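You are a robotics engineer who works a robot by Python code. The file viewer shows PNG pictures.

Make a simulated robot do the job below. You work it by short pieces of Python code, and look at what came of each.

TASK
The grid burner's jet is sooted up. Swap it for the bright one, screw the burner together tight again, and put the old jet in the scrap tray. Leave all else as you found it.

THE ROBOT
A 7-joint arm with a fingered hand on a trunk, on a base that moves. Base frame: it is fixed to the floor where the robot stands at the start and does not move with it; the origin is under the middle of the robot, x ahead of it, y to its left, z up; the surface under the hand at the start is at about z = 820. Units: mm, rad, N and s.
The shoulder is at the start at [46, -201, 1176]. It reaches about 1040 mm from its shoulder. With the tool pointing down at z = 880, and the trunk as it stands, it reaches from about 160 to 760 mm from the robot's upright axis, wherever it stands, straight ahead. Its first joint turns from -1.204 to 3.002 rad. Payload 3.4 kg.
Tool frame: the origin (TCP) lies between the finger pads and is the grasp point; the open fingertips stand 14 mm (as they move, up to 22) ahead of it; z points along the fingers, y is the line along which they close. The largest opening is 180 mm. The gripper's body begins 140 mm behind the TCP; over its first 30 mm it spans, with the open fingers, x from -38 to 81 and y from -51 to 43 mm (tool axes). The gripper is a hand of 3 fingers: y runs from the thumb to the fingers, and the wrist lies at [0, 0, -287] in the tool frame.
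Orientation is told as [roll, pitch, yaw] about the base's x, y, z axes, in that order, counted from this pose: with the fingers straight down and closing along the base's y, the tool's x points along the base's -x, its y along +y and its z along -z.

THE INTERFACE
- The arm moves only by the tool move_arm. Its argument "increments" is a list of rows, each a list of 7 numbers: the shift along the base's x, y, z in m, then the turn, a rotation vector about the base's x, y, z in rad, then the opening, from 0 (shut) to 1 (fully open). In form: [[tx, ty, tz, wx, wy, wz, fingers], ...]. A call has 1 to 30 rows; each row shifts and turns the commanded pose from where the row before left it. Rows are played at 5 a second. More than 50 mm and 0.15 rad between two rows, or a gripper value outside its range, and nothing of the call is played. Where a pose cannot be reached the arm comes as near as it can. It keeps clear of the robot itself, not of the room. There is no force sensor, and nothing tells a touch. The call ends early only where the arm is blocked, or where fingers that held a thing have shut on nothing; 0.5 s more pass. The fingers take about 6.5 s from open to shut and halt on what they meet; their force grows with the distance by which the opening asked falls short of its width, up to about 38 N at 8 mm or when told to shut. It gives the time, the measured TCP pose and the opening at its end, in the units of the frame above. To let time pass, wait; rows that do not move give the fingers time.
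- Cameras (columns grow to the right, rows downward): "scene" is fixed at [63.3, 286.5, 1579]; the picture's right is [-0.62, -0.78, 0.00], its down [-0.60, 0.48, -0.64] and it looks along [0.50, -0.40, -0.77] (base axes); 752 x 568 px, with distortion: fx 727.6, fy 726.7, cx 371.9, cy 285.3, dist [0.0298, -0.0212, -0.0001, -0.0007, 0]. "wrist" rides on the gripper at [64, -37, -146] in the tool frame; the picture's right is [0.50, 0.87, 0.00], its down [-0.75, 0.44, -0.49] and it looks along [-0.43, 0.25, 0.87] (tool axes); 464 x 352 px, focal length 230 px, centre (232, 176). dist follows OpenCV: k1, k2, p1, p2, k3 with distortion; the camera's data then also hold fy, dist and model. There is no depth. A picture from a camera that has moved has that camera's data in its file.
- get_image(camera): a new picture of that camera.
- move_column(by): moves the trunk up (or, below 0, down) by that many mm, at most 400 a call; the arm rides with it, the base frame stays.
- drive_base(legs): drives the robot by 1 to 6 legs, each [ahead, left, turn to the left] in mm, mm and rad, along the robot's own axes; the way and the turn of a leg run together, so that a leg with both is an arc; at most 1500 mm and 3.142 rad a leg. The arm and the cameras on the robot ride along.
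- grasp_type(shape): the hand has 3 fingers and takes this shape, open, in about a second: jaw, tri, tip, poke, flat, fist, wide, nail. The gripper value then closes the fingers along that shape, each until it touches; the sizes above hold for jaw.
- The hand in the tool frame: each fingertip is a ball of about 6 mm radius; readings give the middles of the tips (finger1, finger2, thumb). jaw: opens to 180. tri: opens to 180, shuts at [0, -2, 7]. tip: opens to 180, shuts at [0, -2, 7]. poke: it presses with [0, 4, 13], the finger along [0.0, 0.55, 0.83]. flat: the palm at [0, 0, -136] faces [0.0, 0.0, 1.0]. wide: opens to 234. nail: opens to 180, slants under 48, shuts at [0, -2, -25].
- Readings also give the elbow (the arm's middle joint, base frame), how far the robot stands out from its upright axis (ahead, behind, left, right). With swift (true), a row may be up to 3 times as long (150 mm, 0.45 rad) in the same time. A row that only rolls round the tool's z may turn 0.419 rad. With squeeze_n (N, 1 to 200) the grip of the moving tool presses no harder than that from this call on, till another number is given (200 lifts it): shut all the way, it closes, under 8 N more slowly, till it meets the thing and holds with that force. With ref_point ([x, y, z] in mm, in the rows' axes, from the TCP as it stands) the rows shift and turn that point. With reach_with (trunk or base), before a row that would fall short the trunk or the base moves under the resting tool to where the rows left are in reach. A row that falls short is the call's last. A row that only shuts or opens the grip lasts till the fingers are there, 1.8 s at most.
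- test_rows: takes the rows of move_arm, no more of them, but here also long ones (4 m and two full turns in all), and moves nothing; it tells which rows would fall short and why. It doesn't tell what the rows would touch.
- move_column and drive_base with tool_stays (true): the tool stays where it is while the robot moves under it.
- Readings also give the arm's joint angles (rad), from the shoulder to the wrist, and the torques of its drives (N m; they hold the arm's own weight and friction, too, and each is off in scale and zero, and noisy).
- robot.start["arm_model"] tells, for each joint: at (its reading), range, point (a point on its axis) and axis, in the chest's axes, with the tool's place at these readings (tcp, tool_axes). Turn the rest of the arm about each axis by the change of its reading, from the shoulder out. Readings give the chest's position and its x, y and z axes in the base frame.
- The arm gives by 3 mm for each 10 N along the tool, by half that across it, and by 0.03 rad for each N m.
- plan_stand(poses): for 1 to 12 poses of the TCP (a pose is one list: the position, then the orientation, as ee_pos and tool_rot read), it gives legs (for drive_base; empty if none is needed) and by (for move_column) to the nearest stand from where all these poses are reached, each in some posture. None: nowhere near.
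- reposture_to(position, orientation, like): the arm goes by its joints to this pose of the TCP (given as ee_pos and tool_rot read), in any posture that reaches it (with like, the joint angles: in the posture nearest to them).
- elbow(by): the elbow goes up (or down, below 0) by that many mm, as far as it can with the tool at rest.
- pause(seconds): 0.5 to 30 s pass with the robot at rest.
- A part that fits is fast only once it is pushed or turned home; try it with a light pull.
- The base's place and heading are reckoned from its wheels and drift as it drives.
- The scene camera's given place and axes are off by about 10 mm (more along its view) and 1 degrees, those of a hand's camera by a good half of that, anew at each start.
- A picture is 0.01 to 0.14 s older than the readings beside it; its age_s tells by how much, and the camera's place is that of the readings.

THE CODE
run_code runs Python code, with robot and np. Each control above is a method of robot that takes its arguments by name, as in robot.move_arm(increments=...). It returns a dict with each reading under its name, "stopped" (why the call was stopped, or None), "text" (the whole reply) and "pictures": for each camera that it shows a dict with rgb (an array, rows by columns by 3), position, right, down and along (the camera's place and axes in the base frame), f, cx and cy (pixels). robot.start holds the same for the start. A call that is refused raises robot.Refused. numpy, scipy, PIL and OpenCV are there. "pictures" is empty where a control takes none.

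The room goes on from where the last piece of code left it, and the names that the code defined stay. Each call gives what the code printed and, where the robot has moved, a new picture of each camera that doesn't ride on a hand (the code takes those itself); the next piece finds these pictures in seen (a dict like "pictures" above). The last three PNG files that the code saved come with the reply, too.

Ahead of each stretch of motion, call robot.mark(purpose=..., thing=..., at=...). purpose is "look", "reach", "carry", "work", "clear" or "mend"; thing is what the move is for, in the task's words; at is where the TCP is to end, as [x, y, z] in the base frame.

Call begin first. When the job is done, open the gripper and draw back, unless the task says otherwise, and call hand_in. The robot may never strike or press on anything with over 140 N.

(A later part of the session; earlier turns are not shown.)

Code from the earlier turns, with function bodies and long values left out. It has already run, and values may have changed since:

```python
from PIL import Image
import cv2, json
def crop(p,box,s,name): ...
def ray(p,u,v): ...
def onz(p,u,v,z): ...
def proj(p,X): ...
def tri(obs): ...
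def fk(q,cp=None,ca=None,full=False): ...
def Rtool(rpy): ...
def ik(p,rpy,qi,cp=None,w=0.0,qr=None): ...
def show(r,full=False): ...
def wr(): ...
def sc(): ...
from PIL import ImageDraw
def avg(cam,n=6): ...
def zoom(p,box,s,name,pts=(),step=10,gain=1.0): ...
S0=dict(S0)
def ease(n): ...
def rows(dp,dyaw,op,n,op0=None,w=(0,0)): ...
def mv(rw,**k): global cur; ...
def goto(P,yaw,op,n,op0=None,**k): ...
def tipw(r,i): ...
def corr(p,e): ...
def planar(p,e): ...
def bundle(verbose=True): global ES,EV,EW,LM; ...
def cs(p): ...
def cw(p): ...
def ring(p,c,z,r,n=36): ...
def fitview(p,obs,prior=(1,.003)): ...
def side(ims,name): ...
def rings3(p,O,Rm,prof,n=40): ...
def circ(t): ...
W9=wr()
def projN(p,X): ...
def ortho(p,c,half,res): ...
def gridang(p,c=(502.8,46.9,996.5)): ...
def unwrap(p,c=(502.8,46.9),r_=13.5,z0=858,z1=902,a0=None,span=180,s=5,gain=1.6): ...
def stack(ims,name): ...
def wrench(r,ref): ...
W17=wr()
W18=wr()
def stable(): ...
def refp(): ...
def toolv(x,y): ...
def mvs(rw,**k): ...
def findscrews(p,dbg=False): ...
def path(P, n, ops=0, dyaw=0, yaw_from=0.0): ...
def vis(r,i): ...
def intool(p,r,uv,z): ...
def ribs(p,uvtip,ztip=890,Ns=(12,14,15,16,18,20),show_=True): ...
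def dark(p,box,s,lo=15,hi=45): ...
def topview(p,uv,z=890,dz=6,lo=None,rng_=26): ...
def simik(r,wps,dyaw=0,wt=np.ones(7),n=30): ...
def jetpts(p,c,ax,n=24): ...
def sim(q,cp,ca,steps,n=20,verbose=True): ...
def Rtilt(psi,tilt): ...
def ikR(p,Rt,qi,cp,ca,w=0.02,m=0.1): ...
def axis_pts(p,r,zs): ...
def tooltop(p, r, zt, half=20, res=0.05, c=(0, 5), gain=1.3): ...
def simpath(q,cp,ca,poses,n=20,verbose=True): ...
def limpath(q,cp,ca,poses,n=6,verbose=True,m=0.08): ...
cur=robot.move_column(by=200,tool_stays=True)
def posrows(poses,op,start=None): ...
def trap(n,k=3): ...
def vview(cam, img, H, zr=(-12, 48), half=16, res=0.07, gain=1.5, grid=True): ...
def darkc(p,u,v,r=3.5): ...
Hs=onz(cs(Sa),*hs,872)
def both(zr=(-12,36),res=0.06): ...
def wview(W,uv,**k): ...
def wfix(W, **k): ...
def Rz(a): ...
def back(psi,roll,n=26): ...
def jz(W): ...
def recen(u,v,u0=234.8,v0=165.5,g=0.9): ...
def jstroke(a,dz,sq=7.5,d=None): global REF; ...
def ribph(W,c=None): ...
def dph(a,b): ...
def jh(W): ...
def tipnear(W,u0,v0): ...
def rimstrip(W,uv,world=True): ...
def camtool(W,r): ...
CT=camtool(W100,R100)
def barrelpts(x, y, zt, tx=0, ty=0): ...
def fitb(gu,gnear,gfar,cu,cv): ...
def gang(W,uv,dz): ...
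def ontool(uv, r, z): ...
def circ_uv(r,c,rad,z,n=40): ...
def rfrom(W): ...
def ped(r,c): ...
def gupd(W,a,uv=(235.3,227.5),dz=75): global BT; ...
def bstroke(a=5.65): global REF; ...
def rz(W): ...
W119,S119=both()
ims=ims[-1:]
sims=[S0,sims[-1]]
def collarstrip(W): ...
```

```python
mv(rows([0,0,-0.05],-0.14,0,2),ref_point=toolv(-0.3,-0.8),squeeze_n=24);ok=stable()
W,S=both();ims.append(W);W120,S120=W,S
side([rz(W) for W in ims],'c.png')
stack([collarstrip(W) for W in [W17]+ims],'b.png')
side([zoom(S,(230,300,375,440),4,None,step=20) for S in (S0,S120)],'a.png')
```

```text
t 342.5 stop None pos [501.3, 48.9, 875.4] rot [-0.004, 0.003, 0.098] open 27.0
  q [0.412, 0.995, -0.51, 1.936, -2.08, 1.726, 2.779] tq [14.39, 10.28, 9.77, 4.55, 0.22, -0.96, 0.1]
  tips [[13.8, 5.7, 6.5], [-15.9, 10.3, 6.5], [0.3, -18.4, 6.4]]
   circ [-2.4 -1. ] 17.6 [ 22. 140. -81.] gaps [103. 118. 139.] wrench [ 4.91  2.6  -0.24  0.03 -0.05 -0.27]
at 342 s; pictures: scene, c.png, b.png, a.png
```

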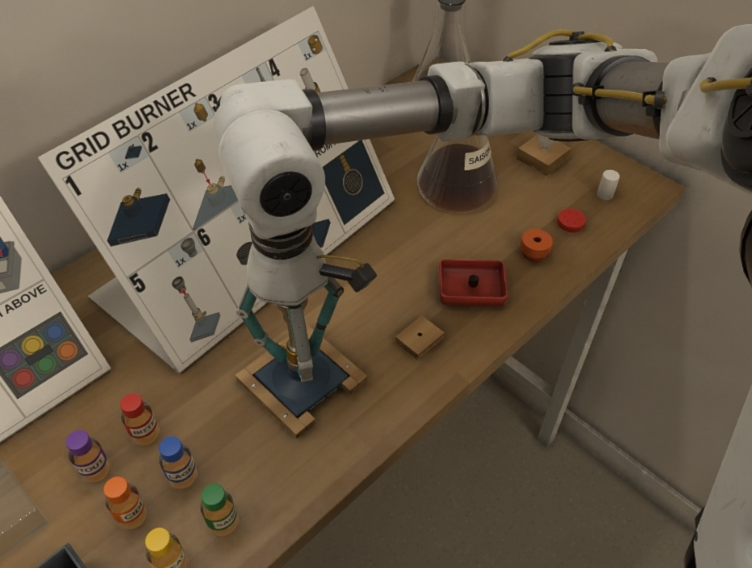

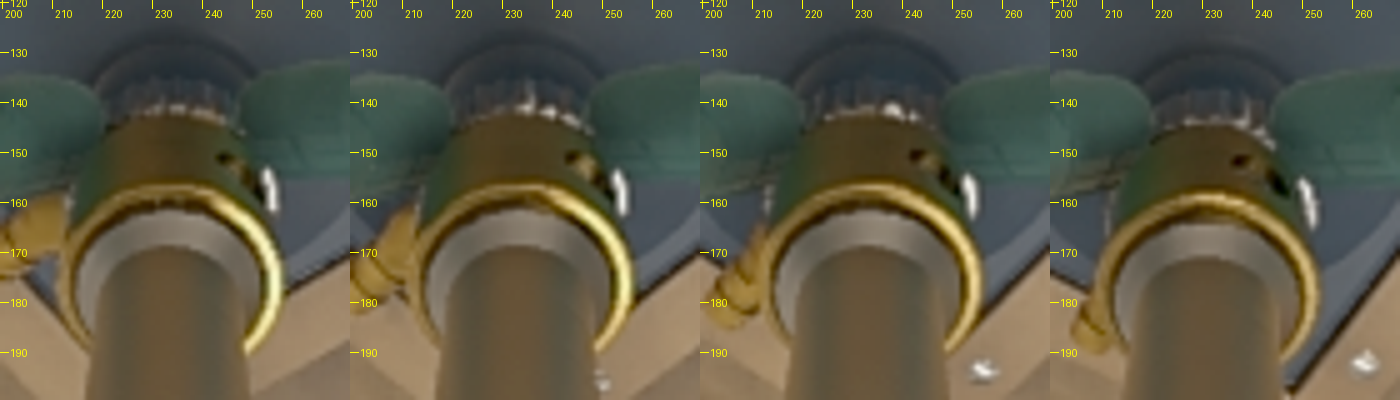

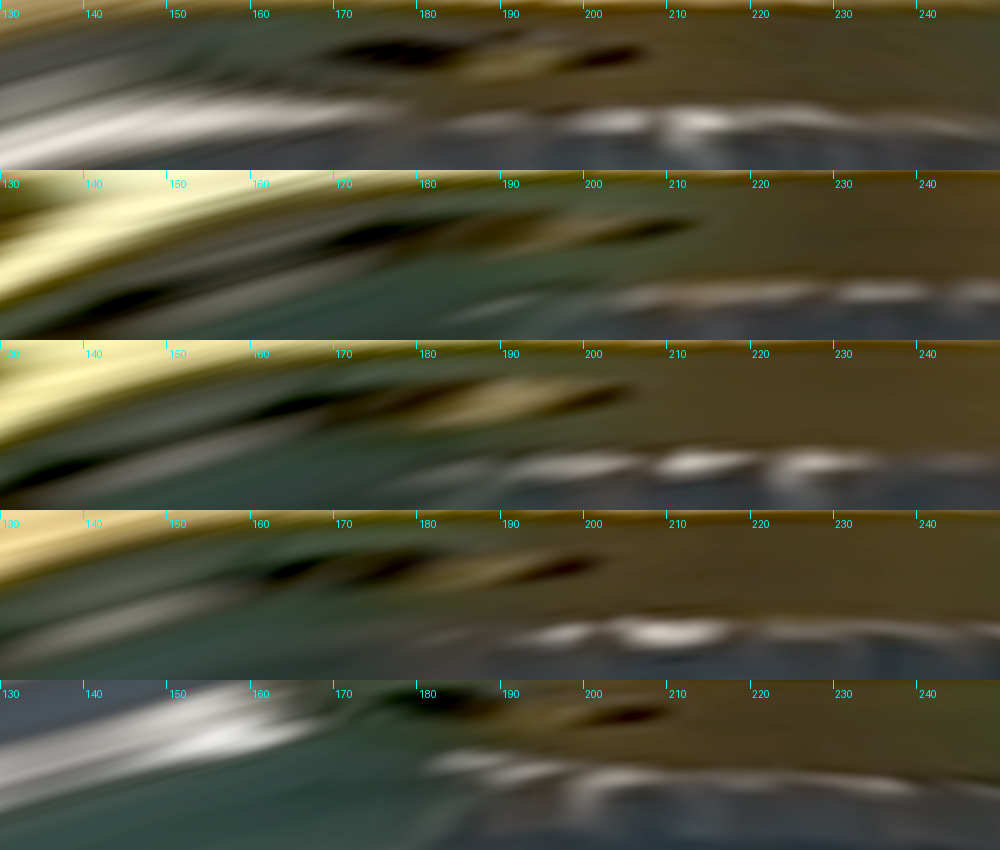

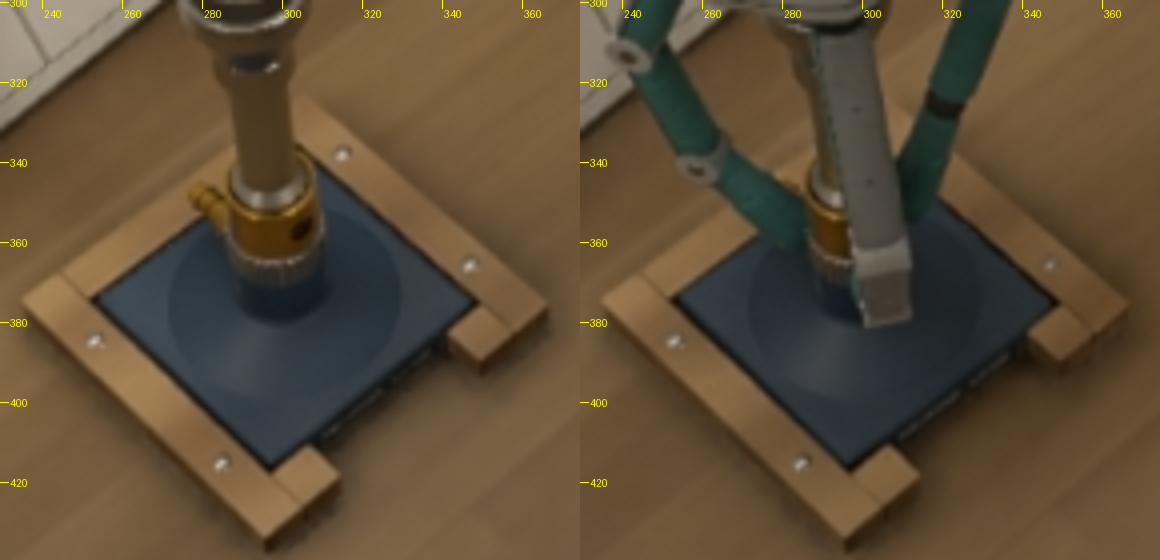

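```python
robot.mark(purpose='work',thing='burner barrel (light pull)',at=[503,47.5,877])
mv([[0,0,0,0,0,0,0]]+rows([0,0,2.5],0,0,3),squeeze_n=5);stable()
W121,S121=both()
side([rz(W) for W in (W120,W121)],'c.png')
side([zoom(S,(230,300,375,440),4,None,step=20) for S in (S120,S121)],'a.png')
```

```text
t 343.9 stop None pos [501.3, 48.7, 875.8] rot [-0.004, 0.002, 0.091] open 26.1
  q [0.41, 0.998, -0.506, 1.937, -2.079, 1.726, 2.784] tq [12.97, 12.6, 8.48, 4.27, 0.3, 0.1, -0.19]
  tips [[16.0, 7.4, 6.5], [-16.1, 10.2, 7.6], [-0.3, -20.3, 6.7]]
   circ [-0.9 -1.3] 19.0 [ 27. 143. -88.] gaps [115. 116. 129.] wrench [ 4.38 -2.73 -0.41  0.45  0.05  0.02]
at 344 s; pictures: scene, c.png, a.png
```

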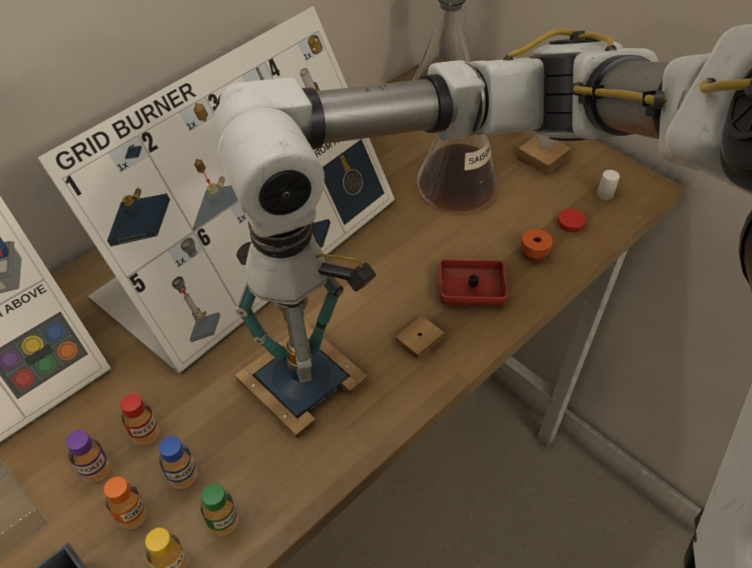

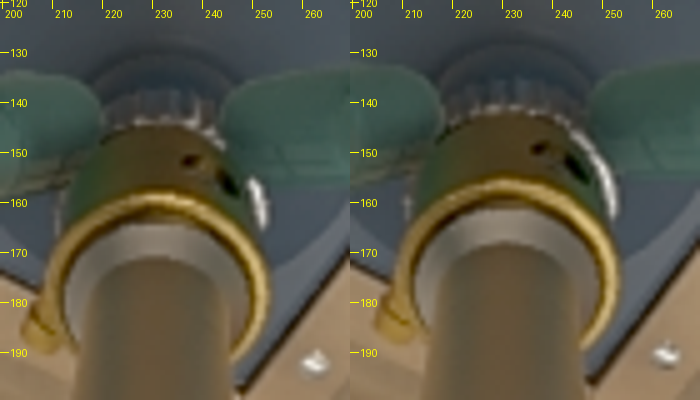

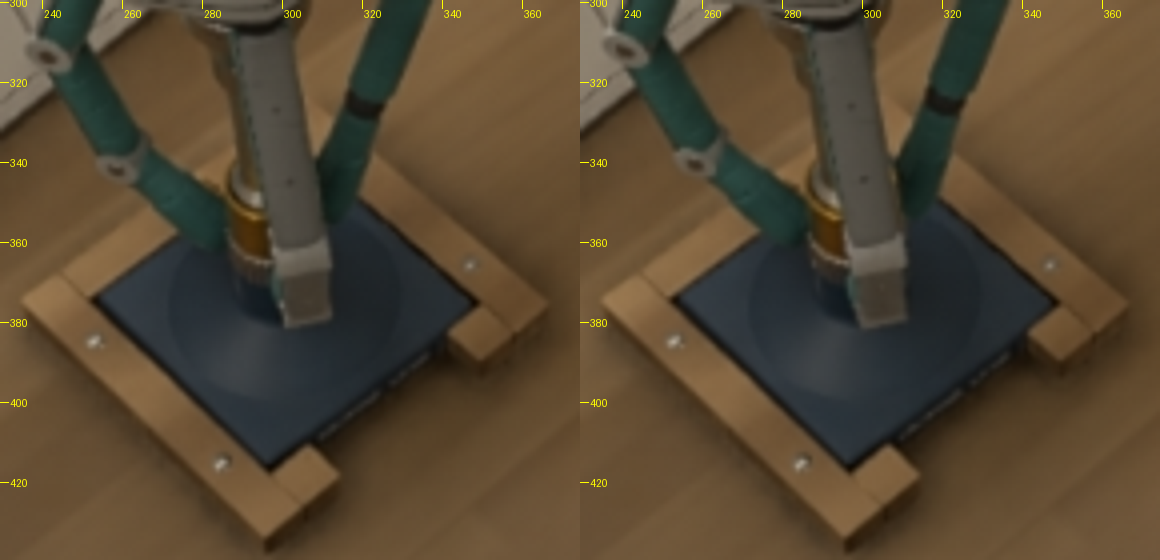

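```python
robot.mark(purpose='clear',thing='burner',at=[503,47.5,917])
mv([[0,0,0,0,0,0,42/180]]+rows([1,-1,40.5],0,64,6,op0=42))
W122,S122=both();R122=cur
print('grid now',gang(W122,(234,247),65),'first',gang(W9,(236.3,247),65))
side([zoom(W,(165,70,305,290),4,None,gain=1.3) for W in (W9,W122)],'c.png')
side([zoom(S,(230,260,375,440),4,None,step=20) for S in (S0,S122)],'a.png')
```

```text
t 346.6 stop None pos [504.0, 47.8, 917.1] rot [-0.003, 0.002, 0.091] open 63.9
  q [0.466, 1.016, -0.476, 1.974, -2.019, 1.805, 2.808] tq [13.4, 11.16, 7.76, 4.35, 0.88, 0.1, -0.18]
  tips [[33.0, 19.2, 7.2], [-32.6, 19.3, 7.0], [0.3, -38.0, 6.9]]
grid now (5.6, 3.17) first (5.6, 3.17)
at 347 s; pictures: scene, c.png, a.png
```

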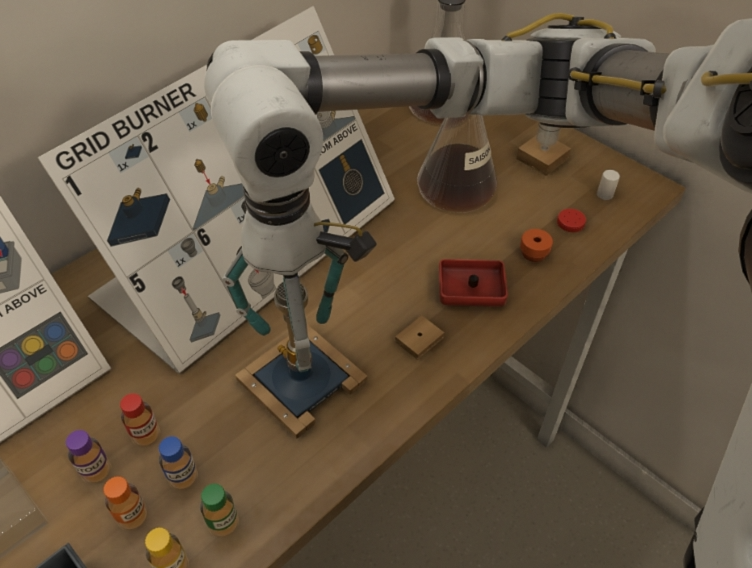

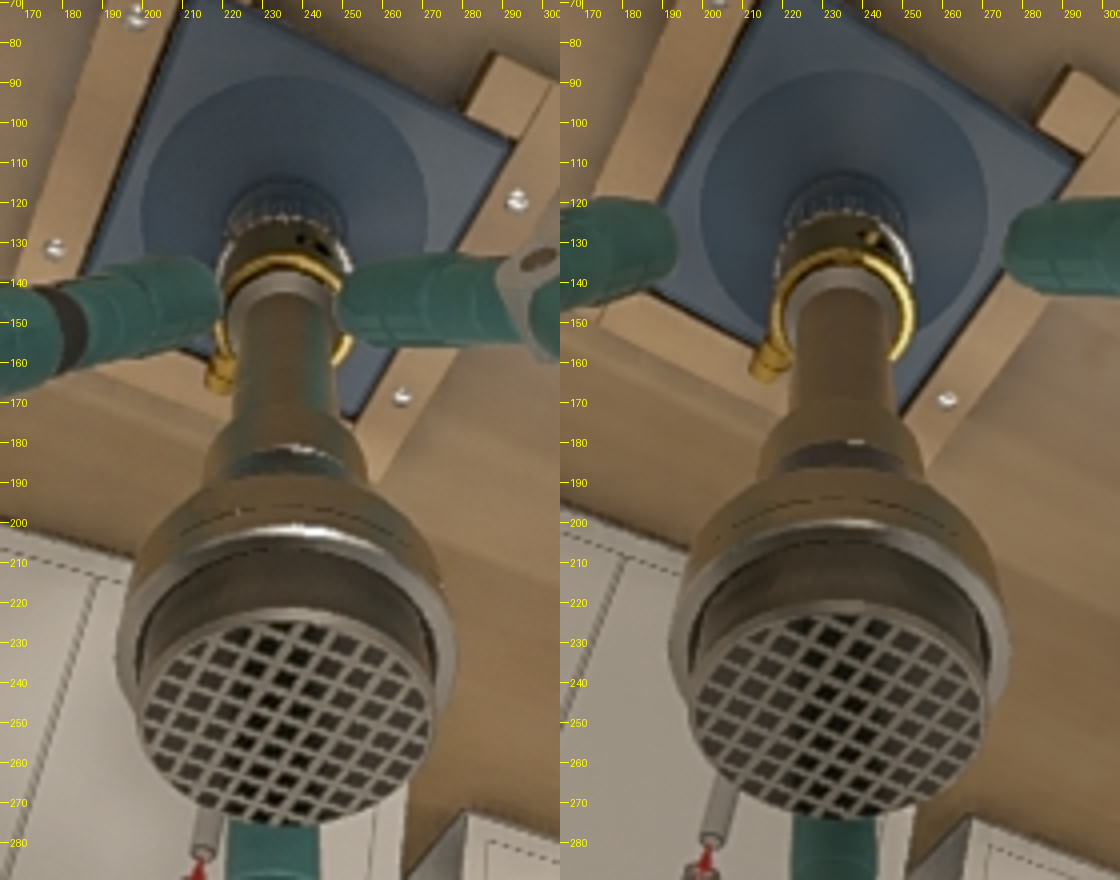

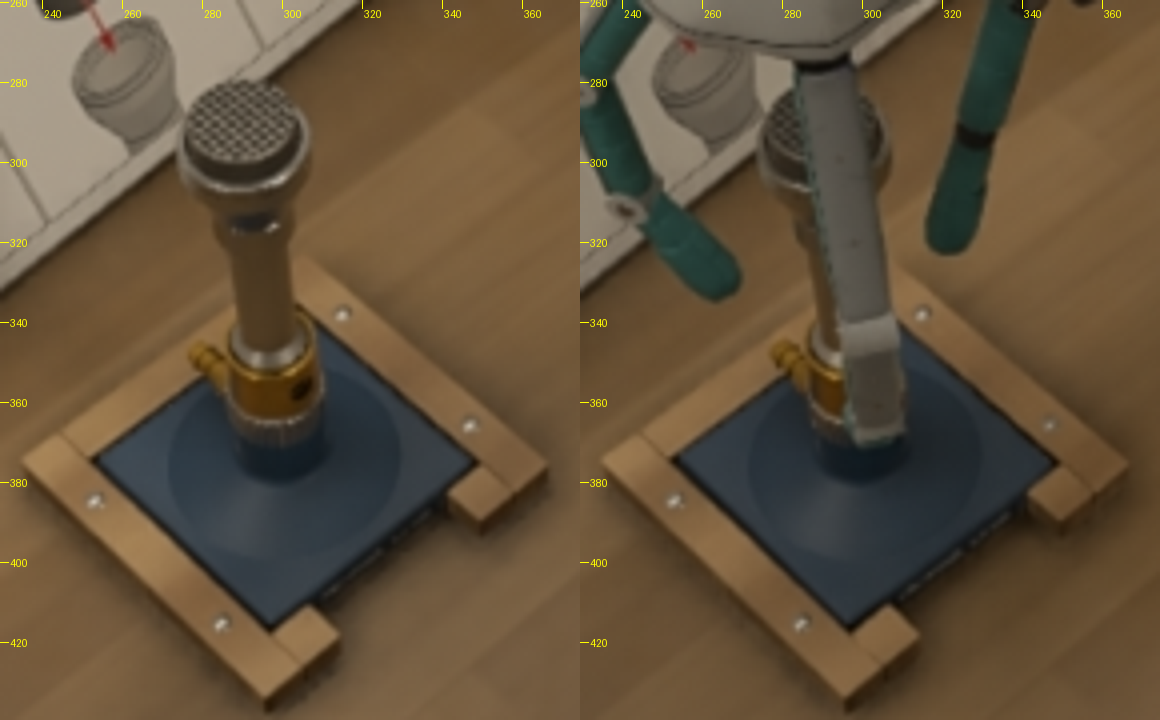

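```python
robot.mark(purpose='clear',thing='burner',at=[470,0,1085])
p0=np.array(cur['ee_pos'])
rw=path([np.array([503.5,47.5,1045])-p0,np.array([470,0,1085])-p0],14,ops=[70,85,100,110,110])
t=robot.test_rows(increments=rw)['text'];print(t)
q=np.array(cur['joint angles']);cp=np.array(cur['chest position']);ca=np.array(cur['chest axes']).T;R_=Rtool(cur['tool_rot'])
_=limpath(q,cp,ca,[([503.5,47.5,980],R_),([503.5,47.5,1045],R_),([470,0,1085],R_)],m=0.02)
if 'every row' in t:
    mv(rw);print(cur['elbow'])
    W123,S123=both()
    side([zoom(S,(230,260,375,440),4,None,step=20) for S in (S0,S123)],'a.png')
    a=S123['rgb'].astype(float);b=S0['rgb'].astype(float)
    Image.fromarray(np.clip(128+2*(a-b),0,255).astype(np.uint8)).resize((1128,852)).save('b.png')
    side([zoom(W123,(0,0,464,352),2,None,step=50),zoom(S123,(430,240,520,325),5,None,step=20)],'c.png')
```

```text
every row is in reach
fingertips at the last pose, as now bent (base frame): [[436.0, 16.0, 1078.0], [501.0, 22.0, 1078.0], [473.0, -38.0, 1078.0]]
[504.  47. 980.] z [-0. -0. -1.] [ 0.56  1.03 -0.43  2.   -1.93  1.92  2.83] e 0.0 sh [ 150. -136. 1321.] elb [ 465. -289. 1158.] wr [ 504.   48. 1267.] ax6 [-0.98  0.22  0.  ]
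[ 504.   47. 1045.] z [-0. -0. -1.] [ 0.77  1.07 -0.52  2.   -1.79  1.99  2.89] e 0.0 sh [ 150. -136. 1321.] elb [ 486. -281. 1196.] wr [ 504.   48. 1332.] ax6 [-0.99  0.16  0.  ]
[ 470.    0. 1085.] z [-0. -0. -1.] [ 0.73  1.22 -0.43  2.15 -1.62  1.98  2.96] e 0.0 sh [ 150. -136. 1321.] elb [ 474. -327. 1232.] wr [4.700e+02 1.000e+00 1.372e+03] ax6 [-1.    0.09  0.  ]
t 349.9 stop None pos [470.0, 0.3, 1084.6] rot [-0.003, 0.0, 0.091] open 109.6
  q [0.904, 1.285, -0.642, 2.154, -1.578, 1.902, 2.985] tq [11.91, 8.06, 7.66, 0.44, 0.83, 0.08, -0.2]
  tips [[52.6, 31.2, 7.4], [-53.3, 31.4, 6.6], [0.6, -61.3, 7.2]]
[476.1, -333.5, 1260.9]
at 350 s; pictures: scene, a.png, b.png, c.png
```

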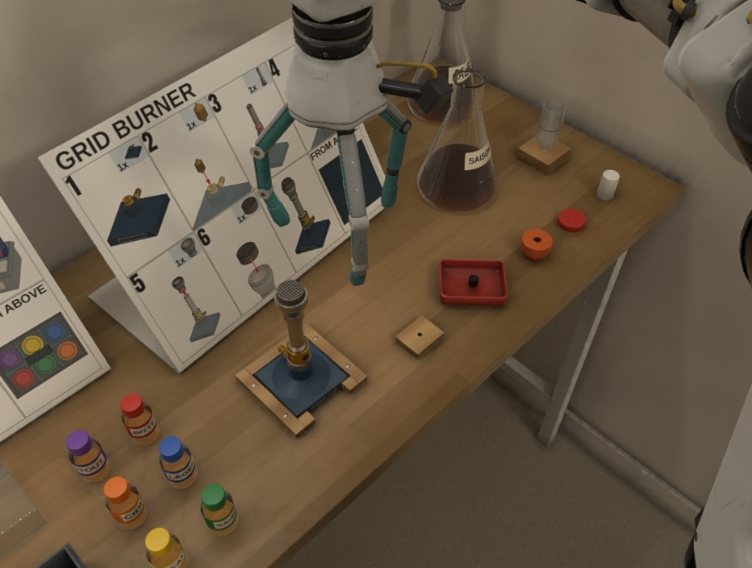

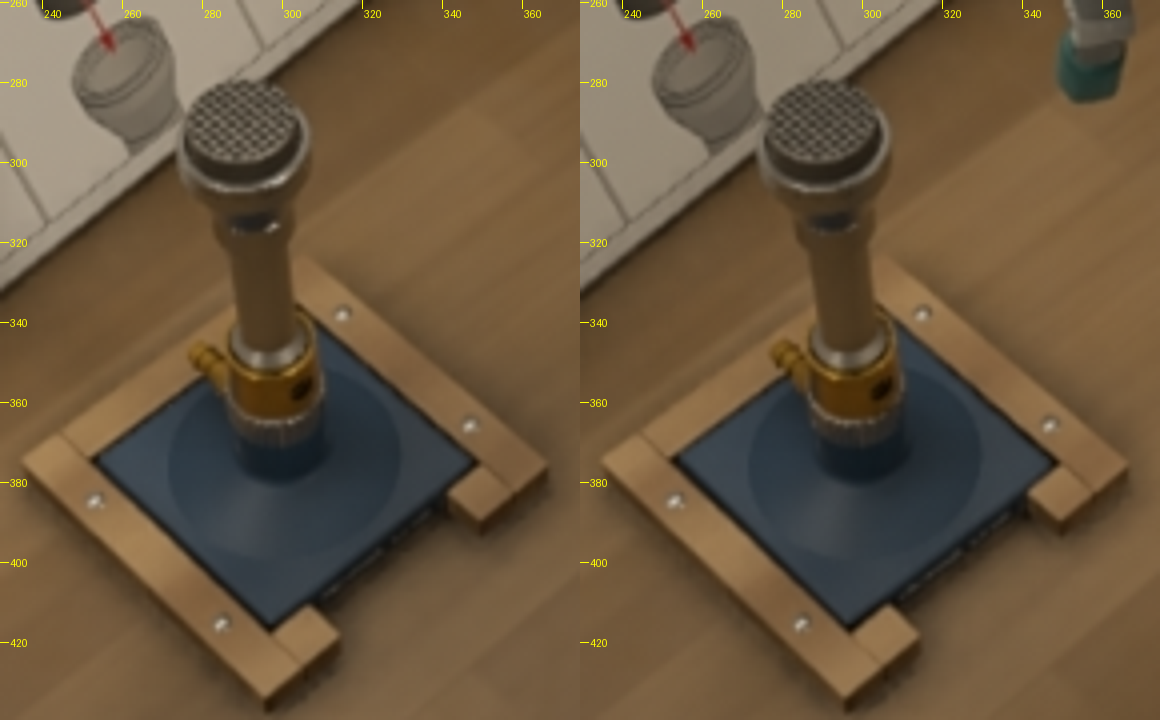

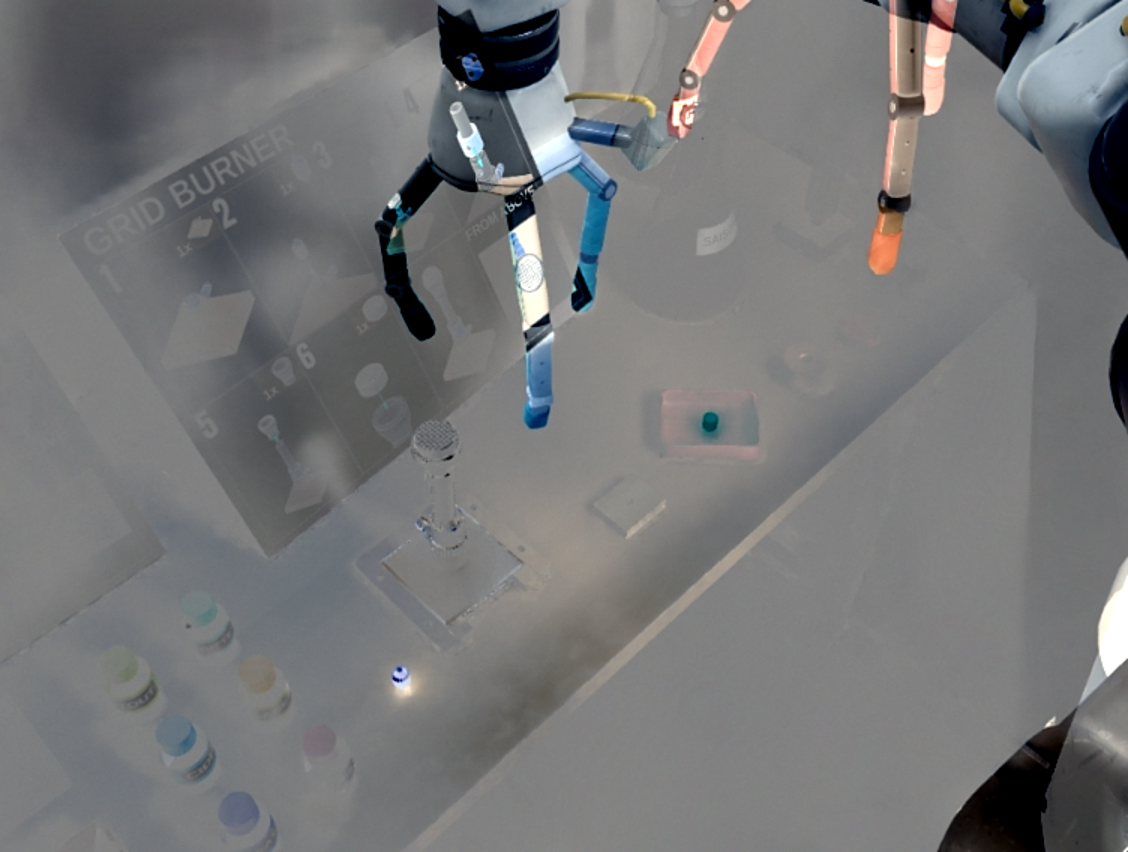

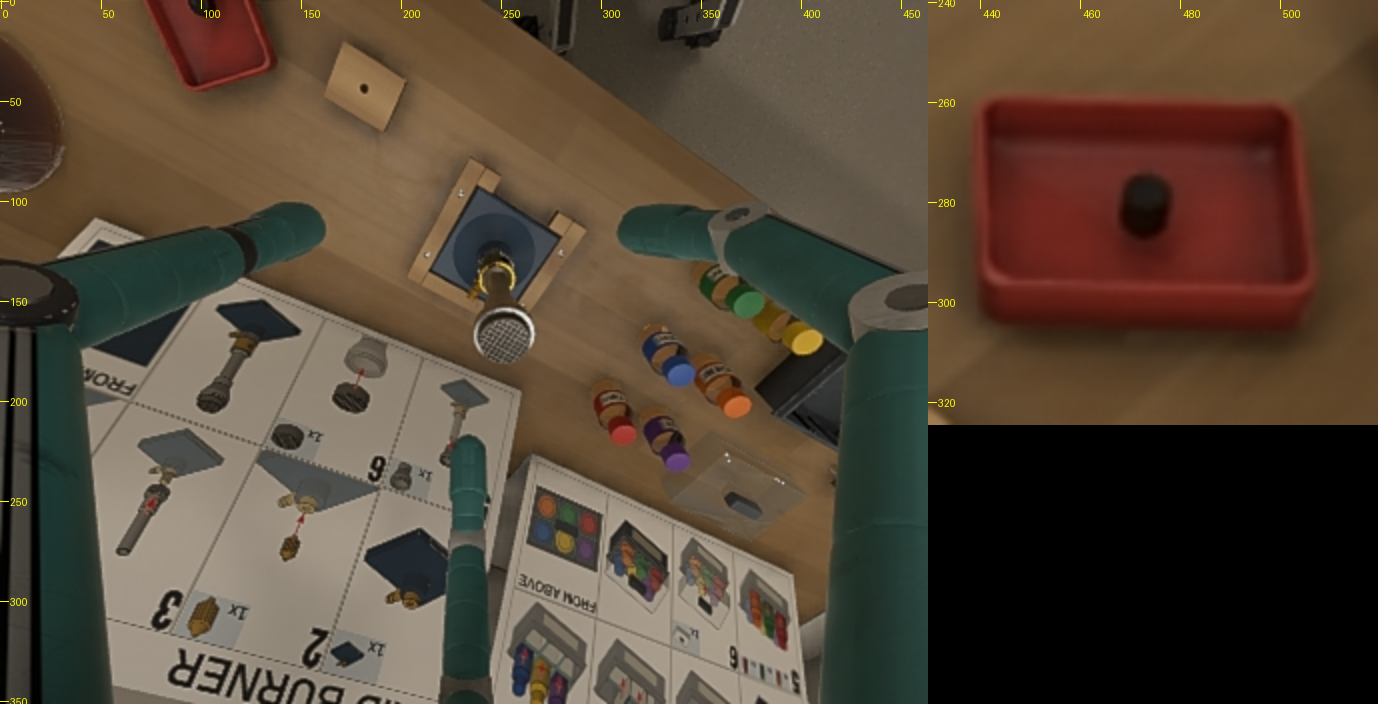

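Request:
hand_in()

```text
Handed in.
```

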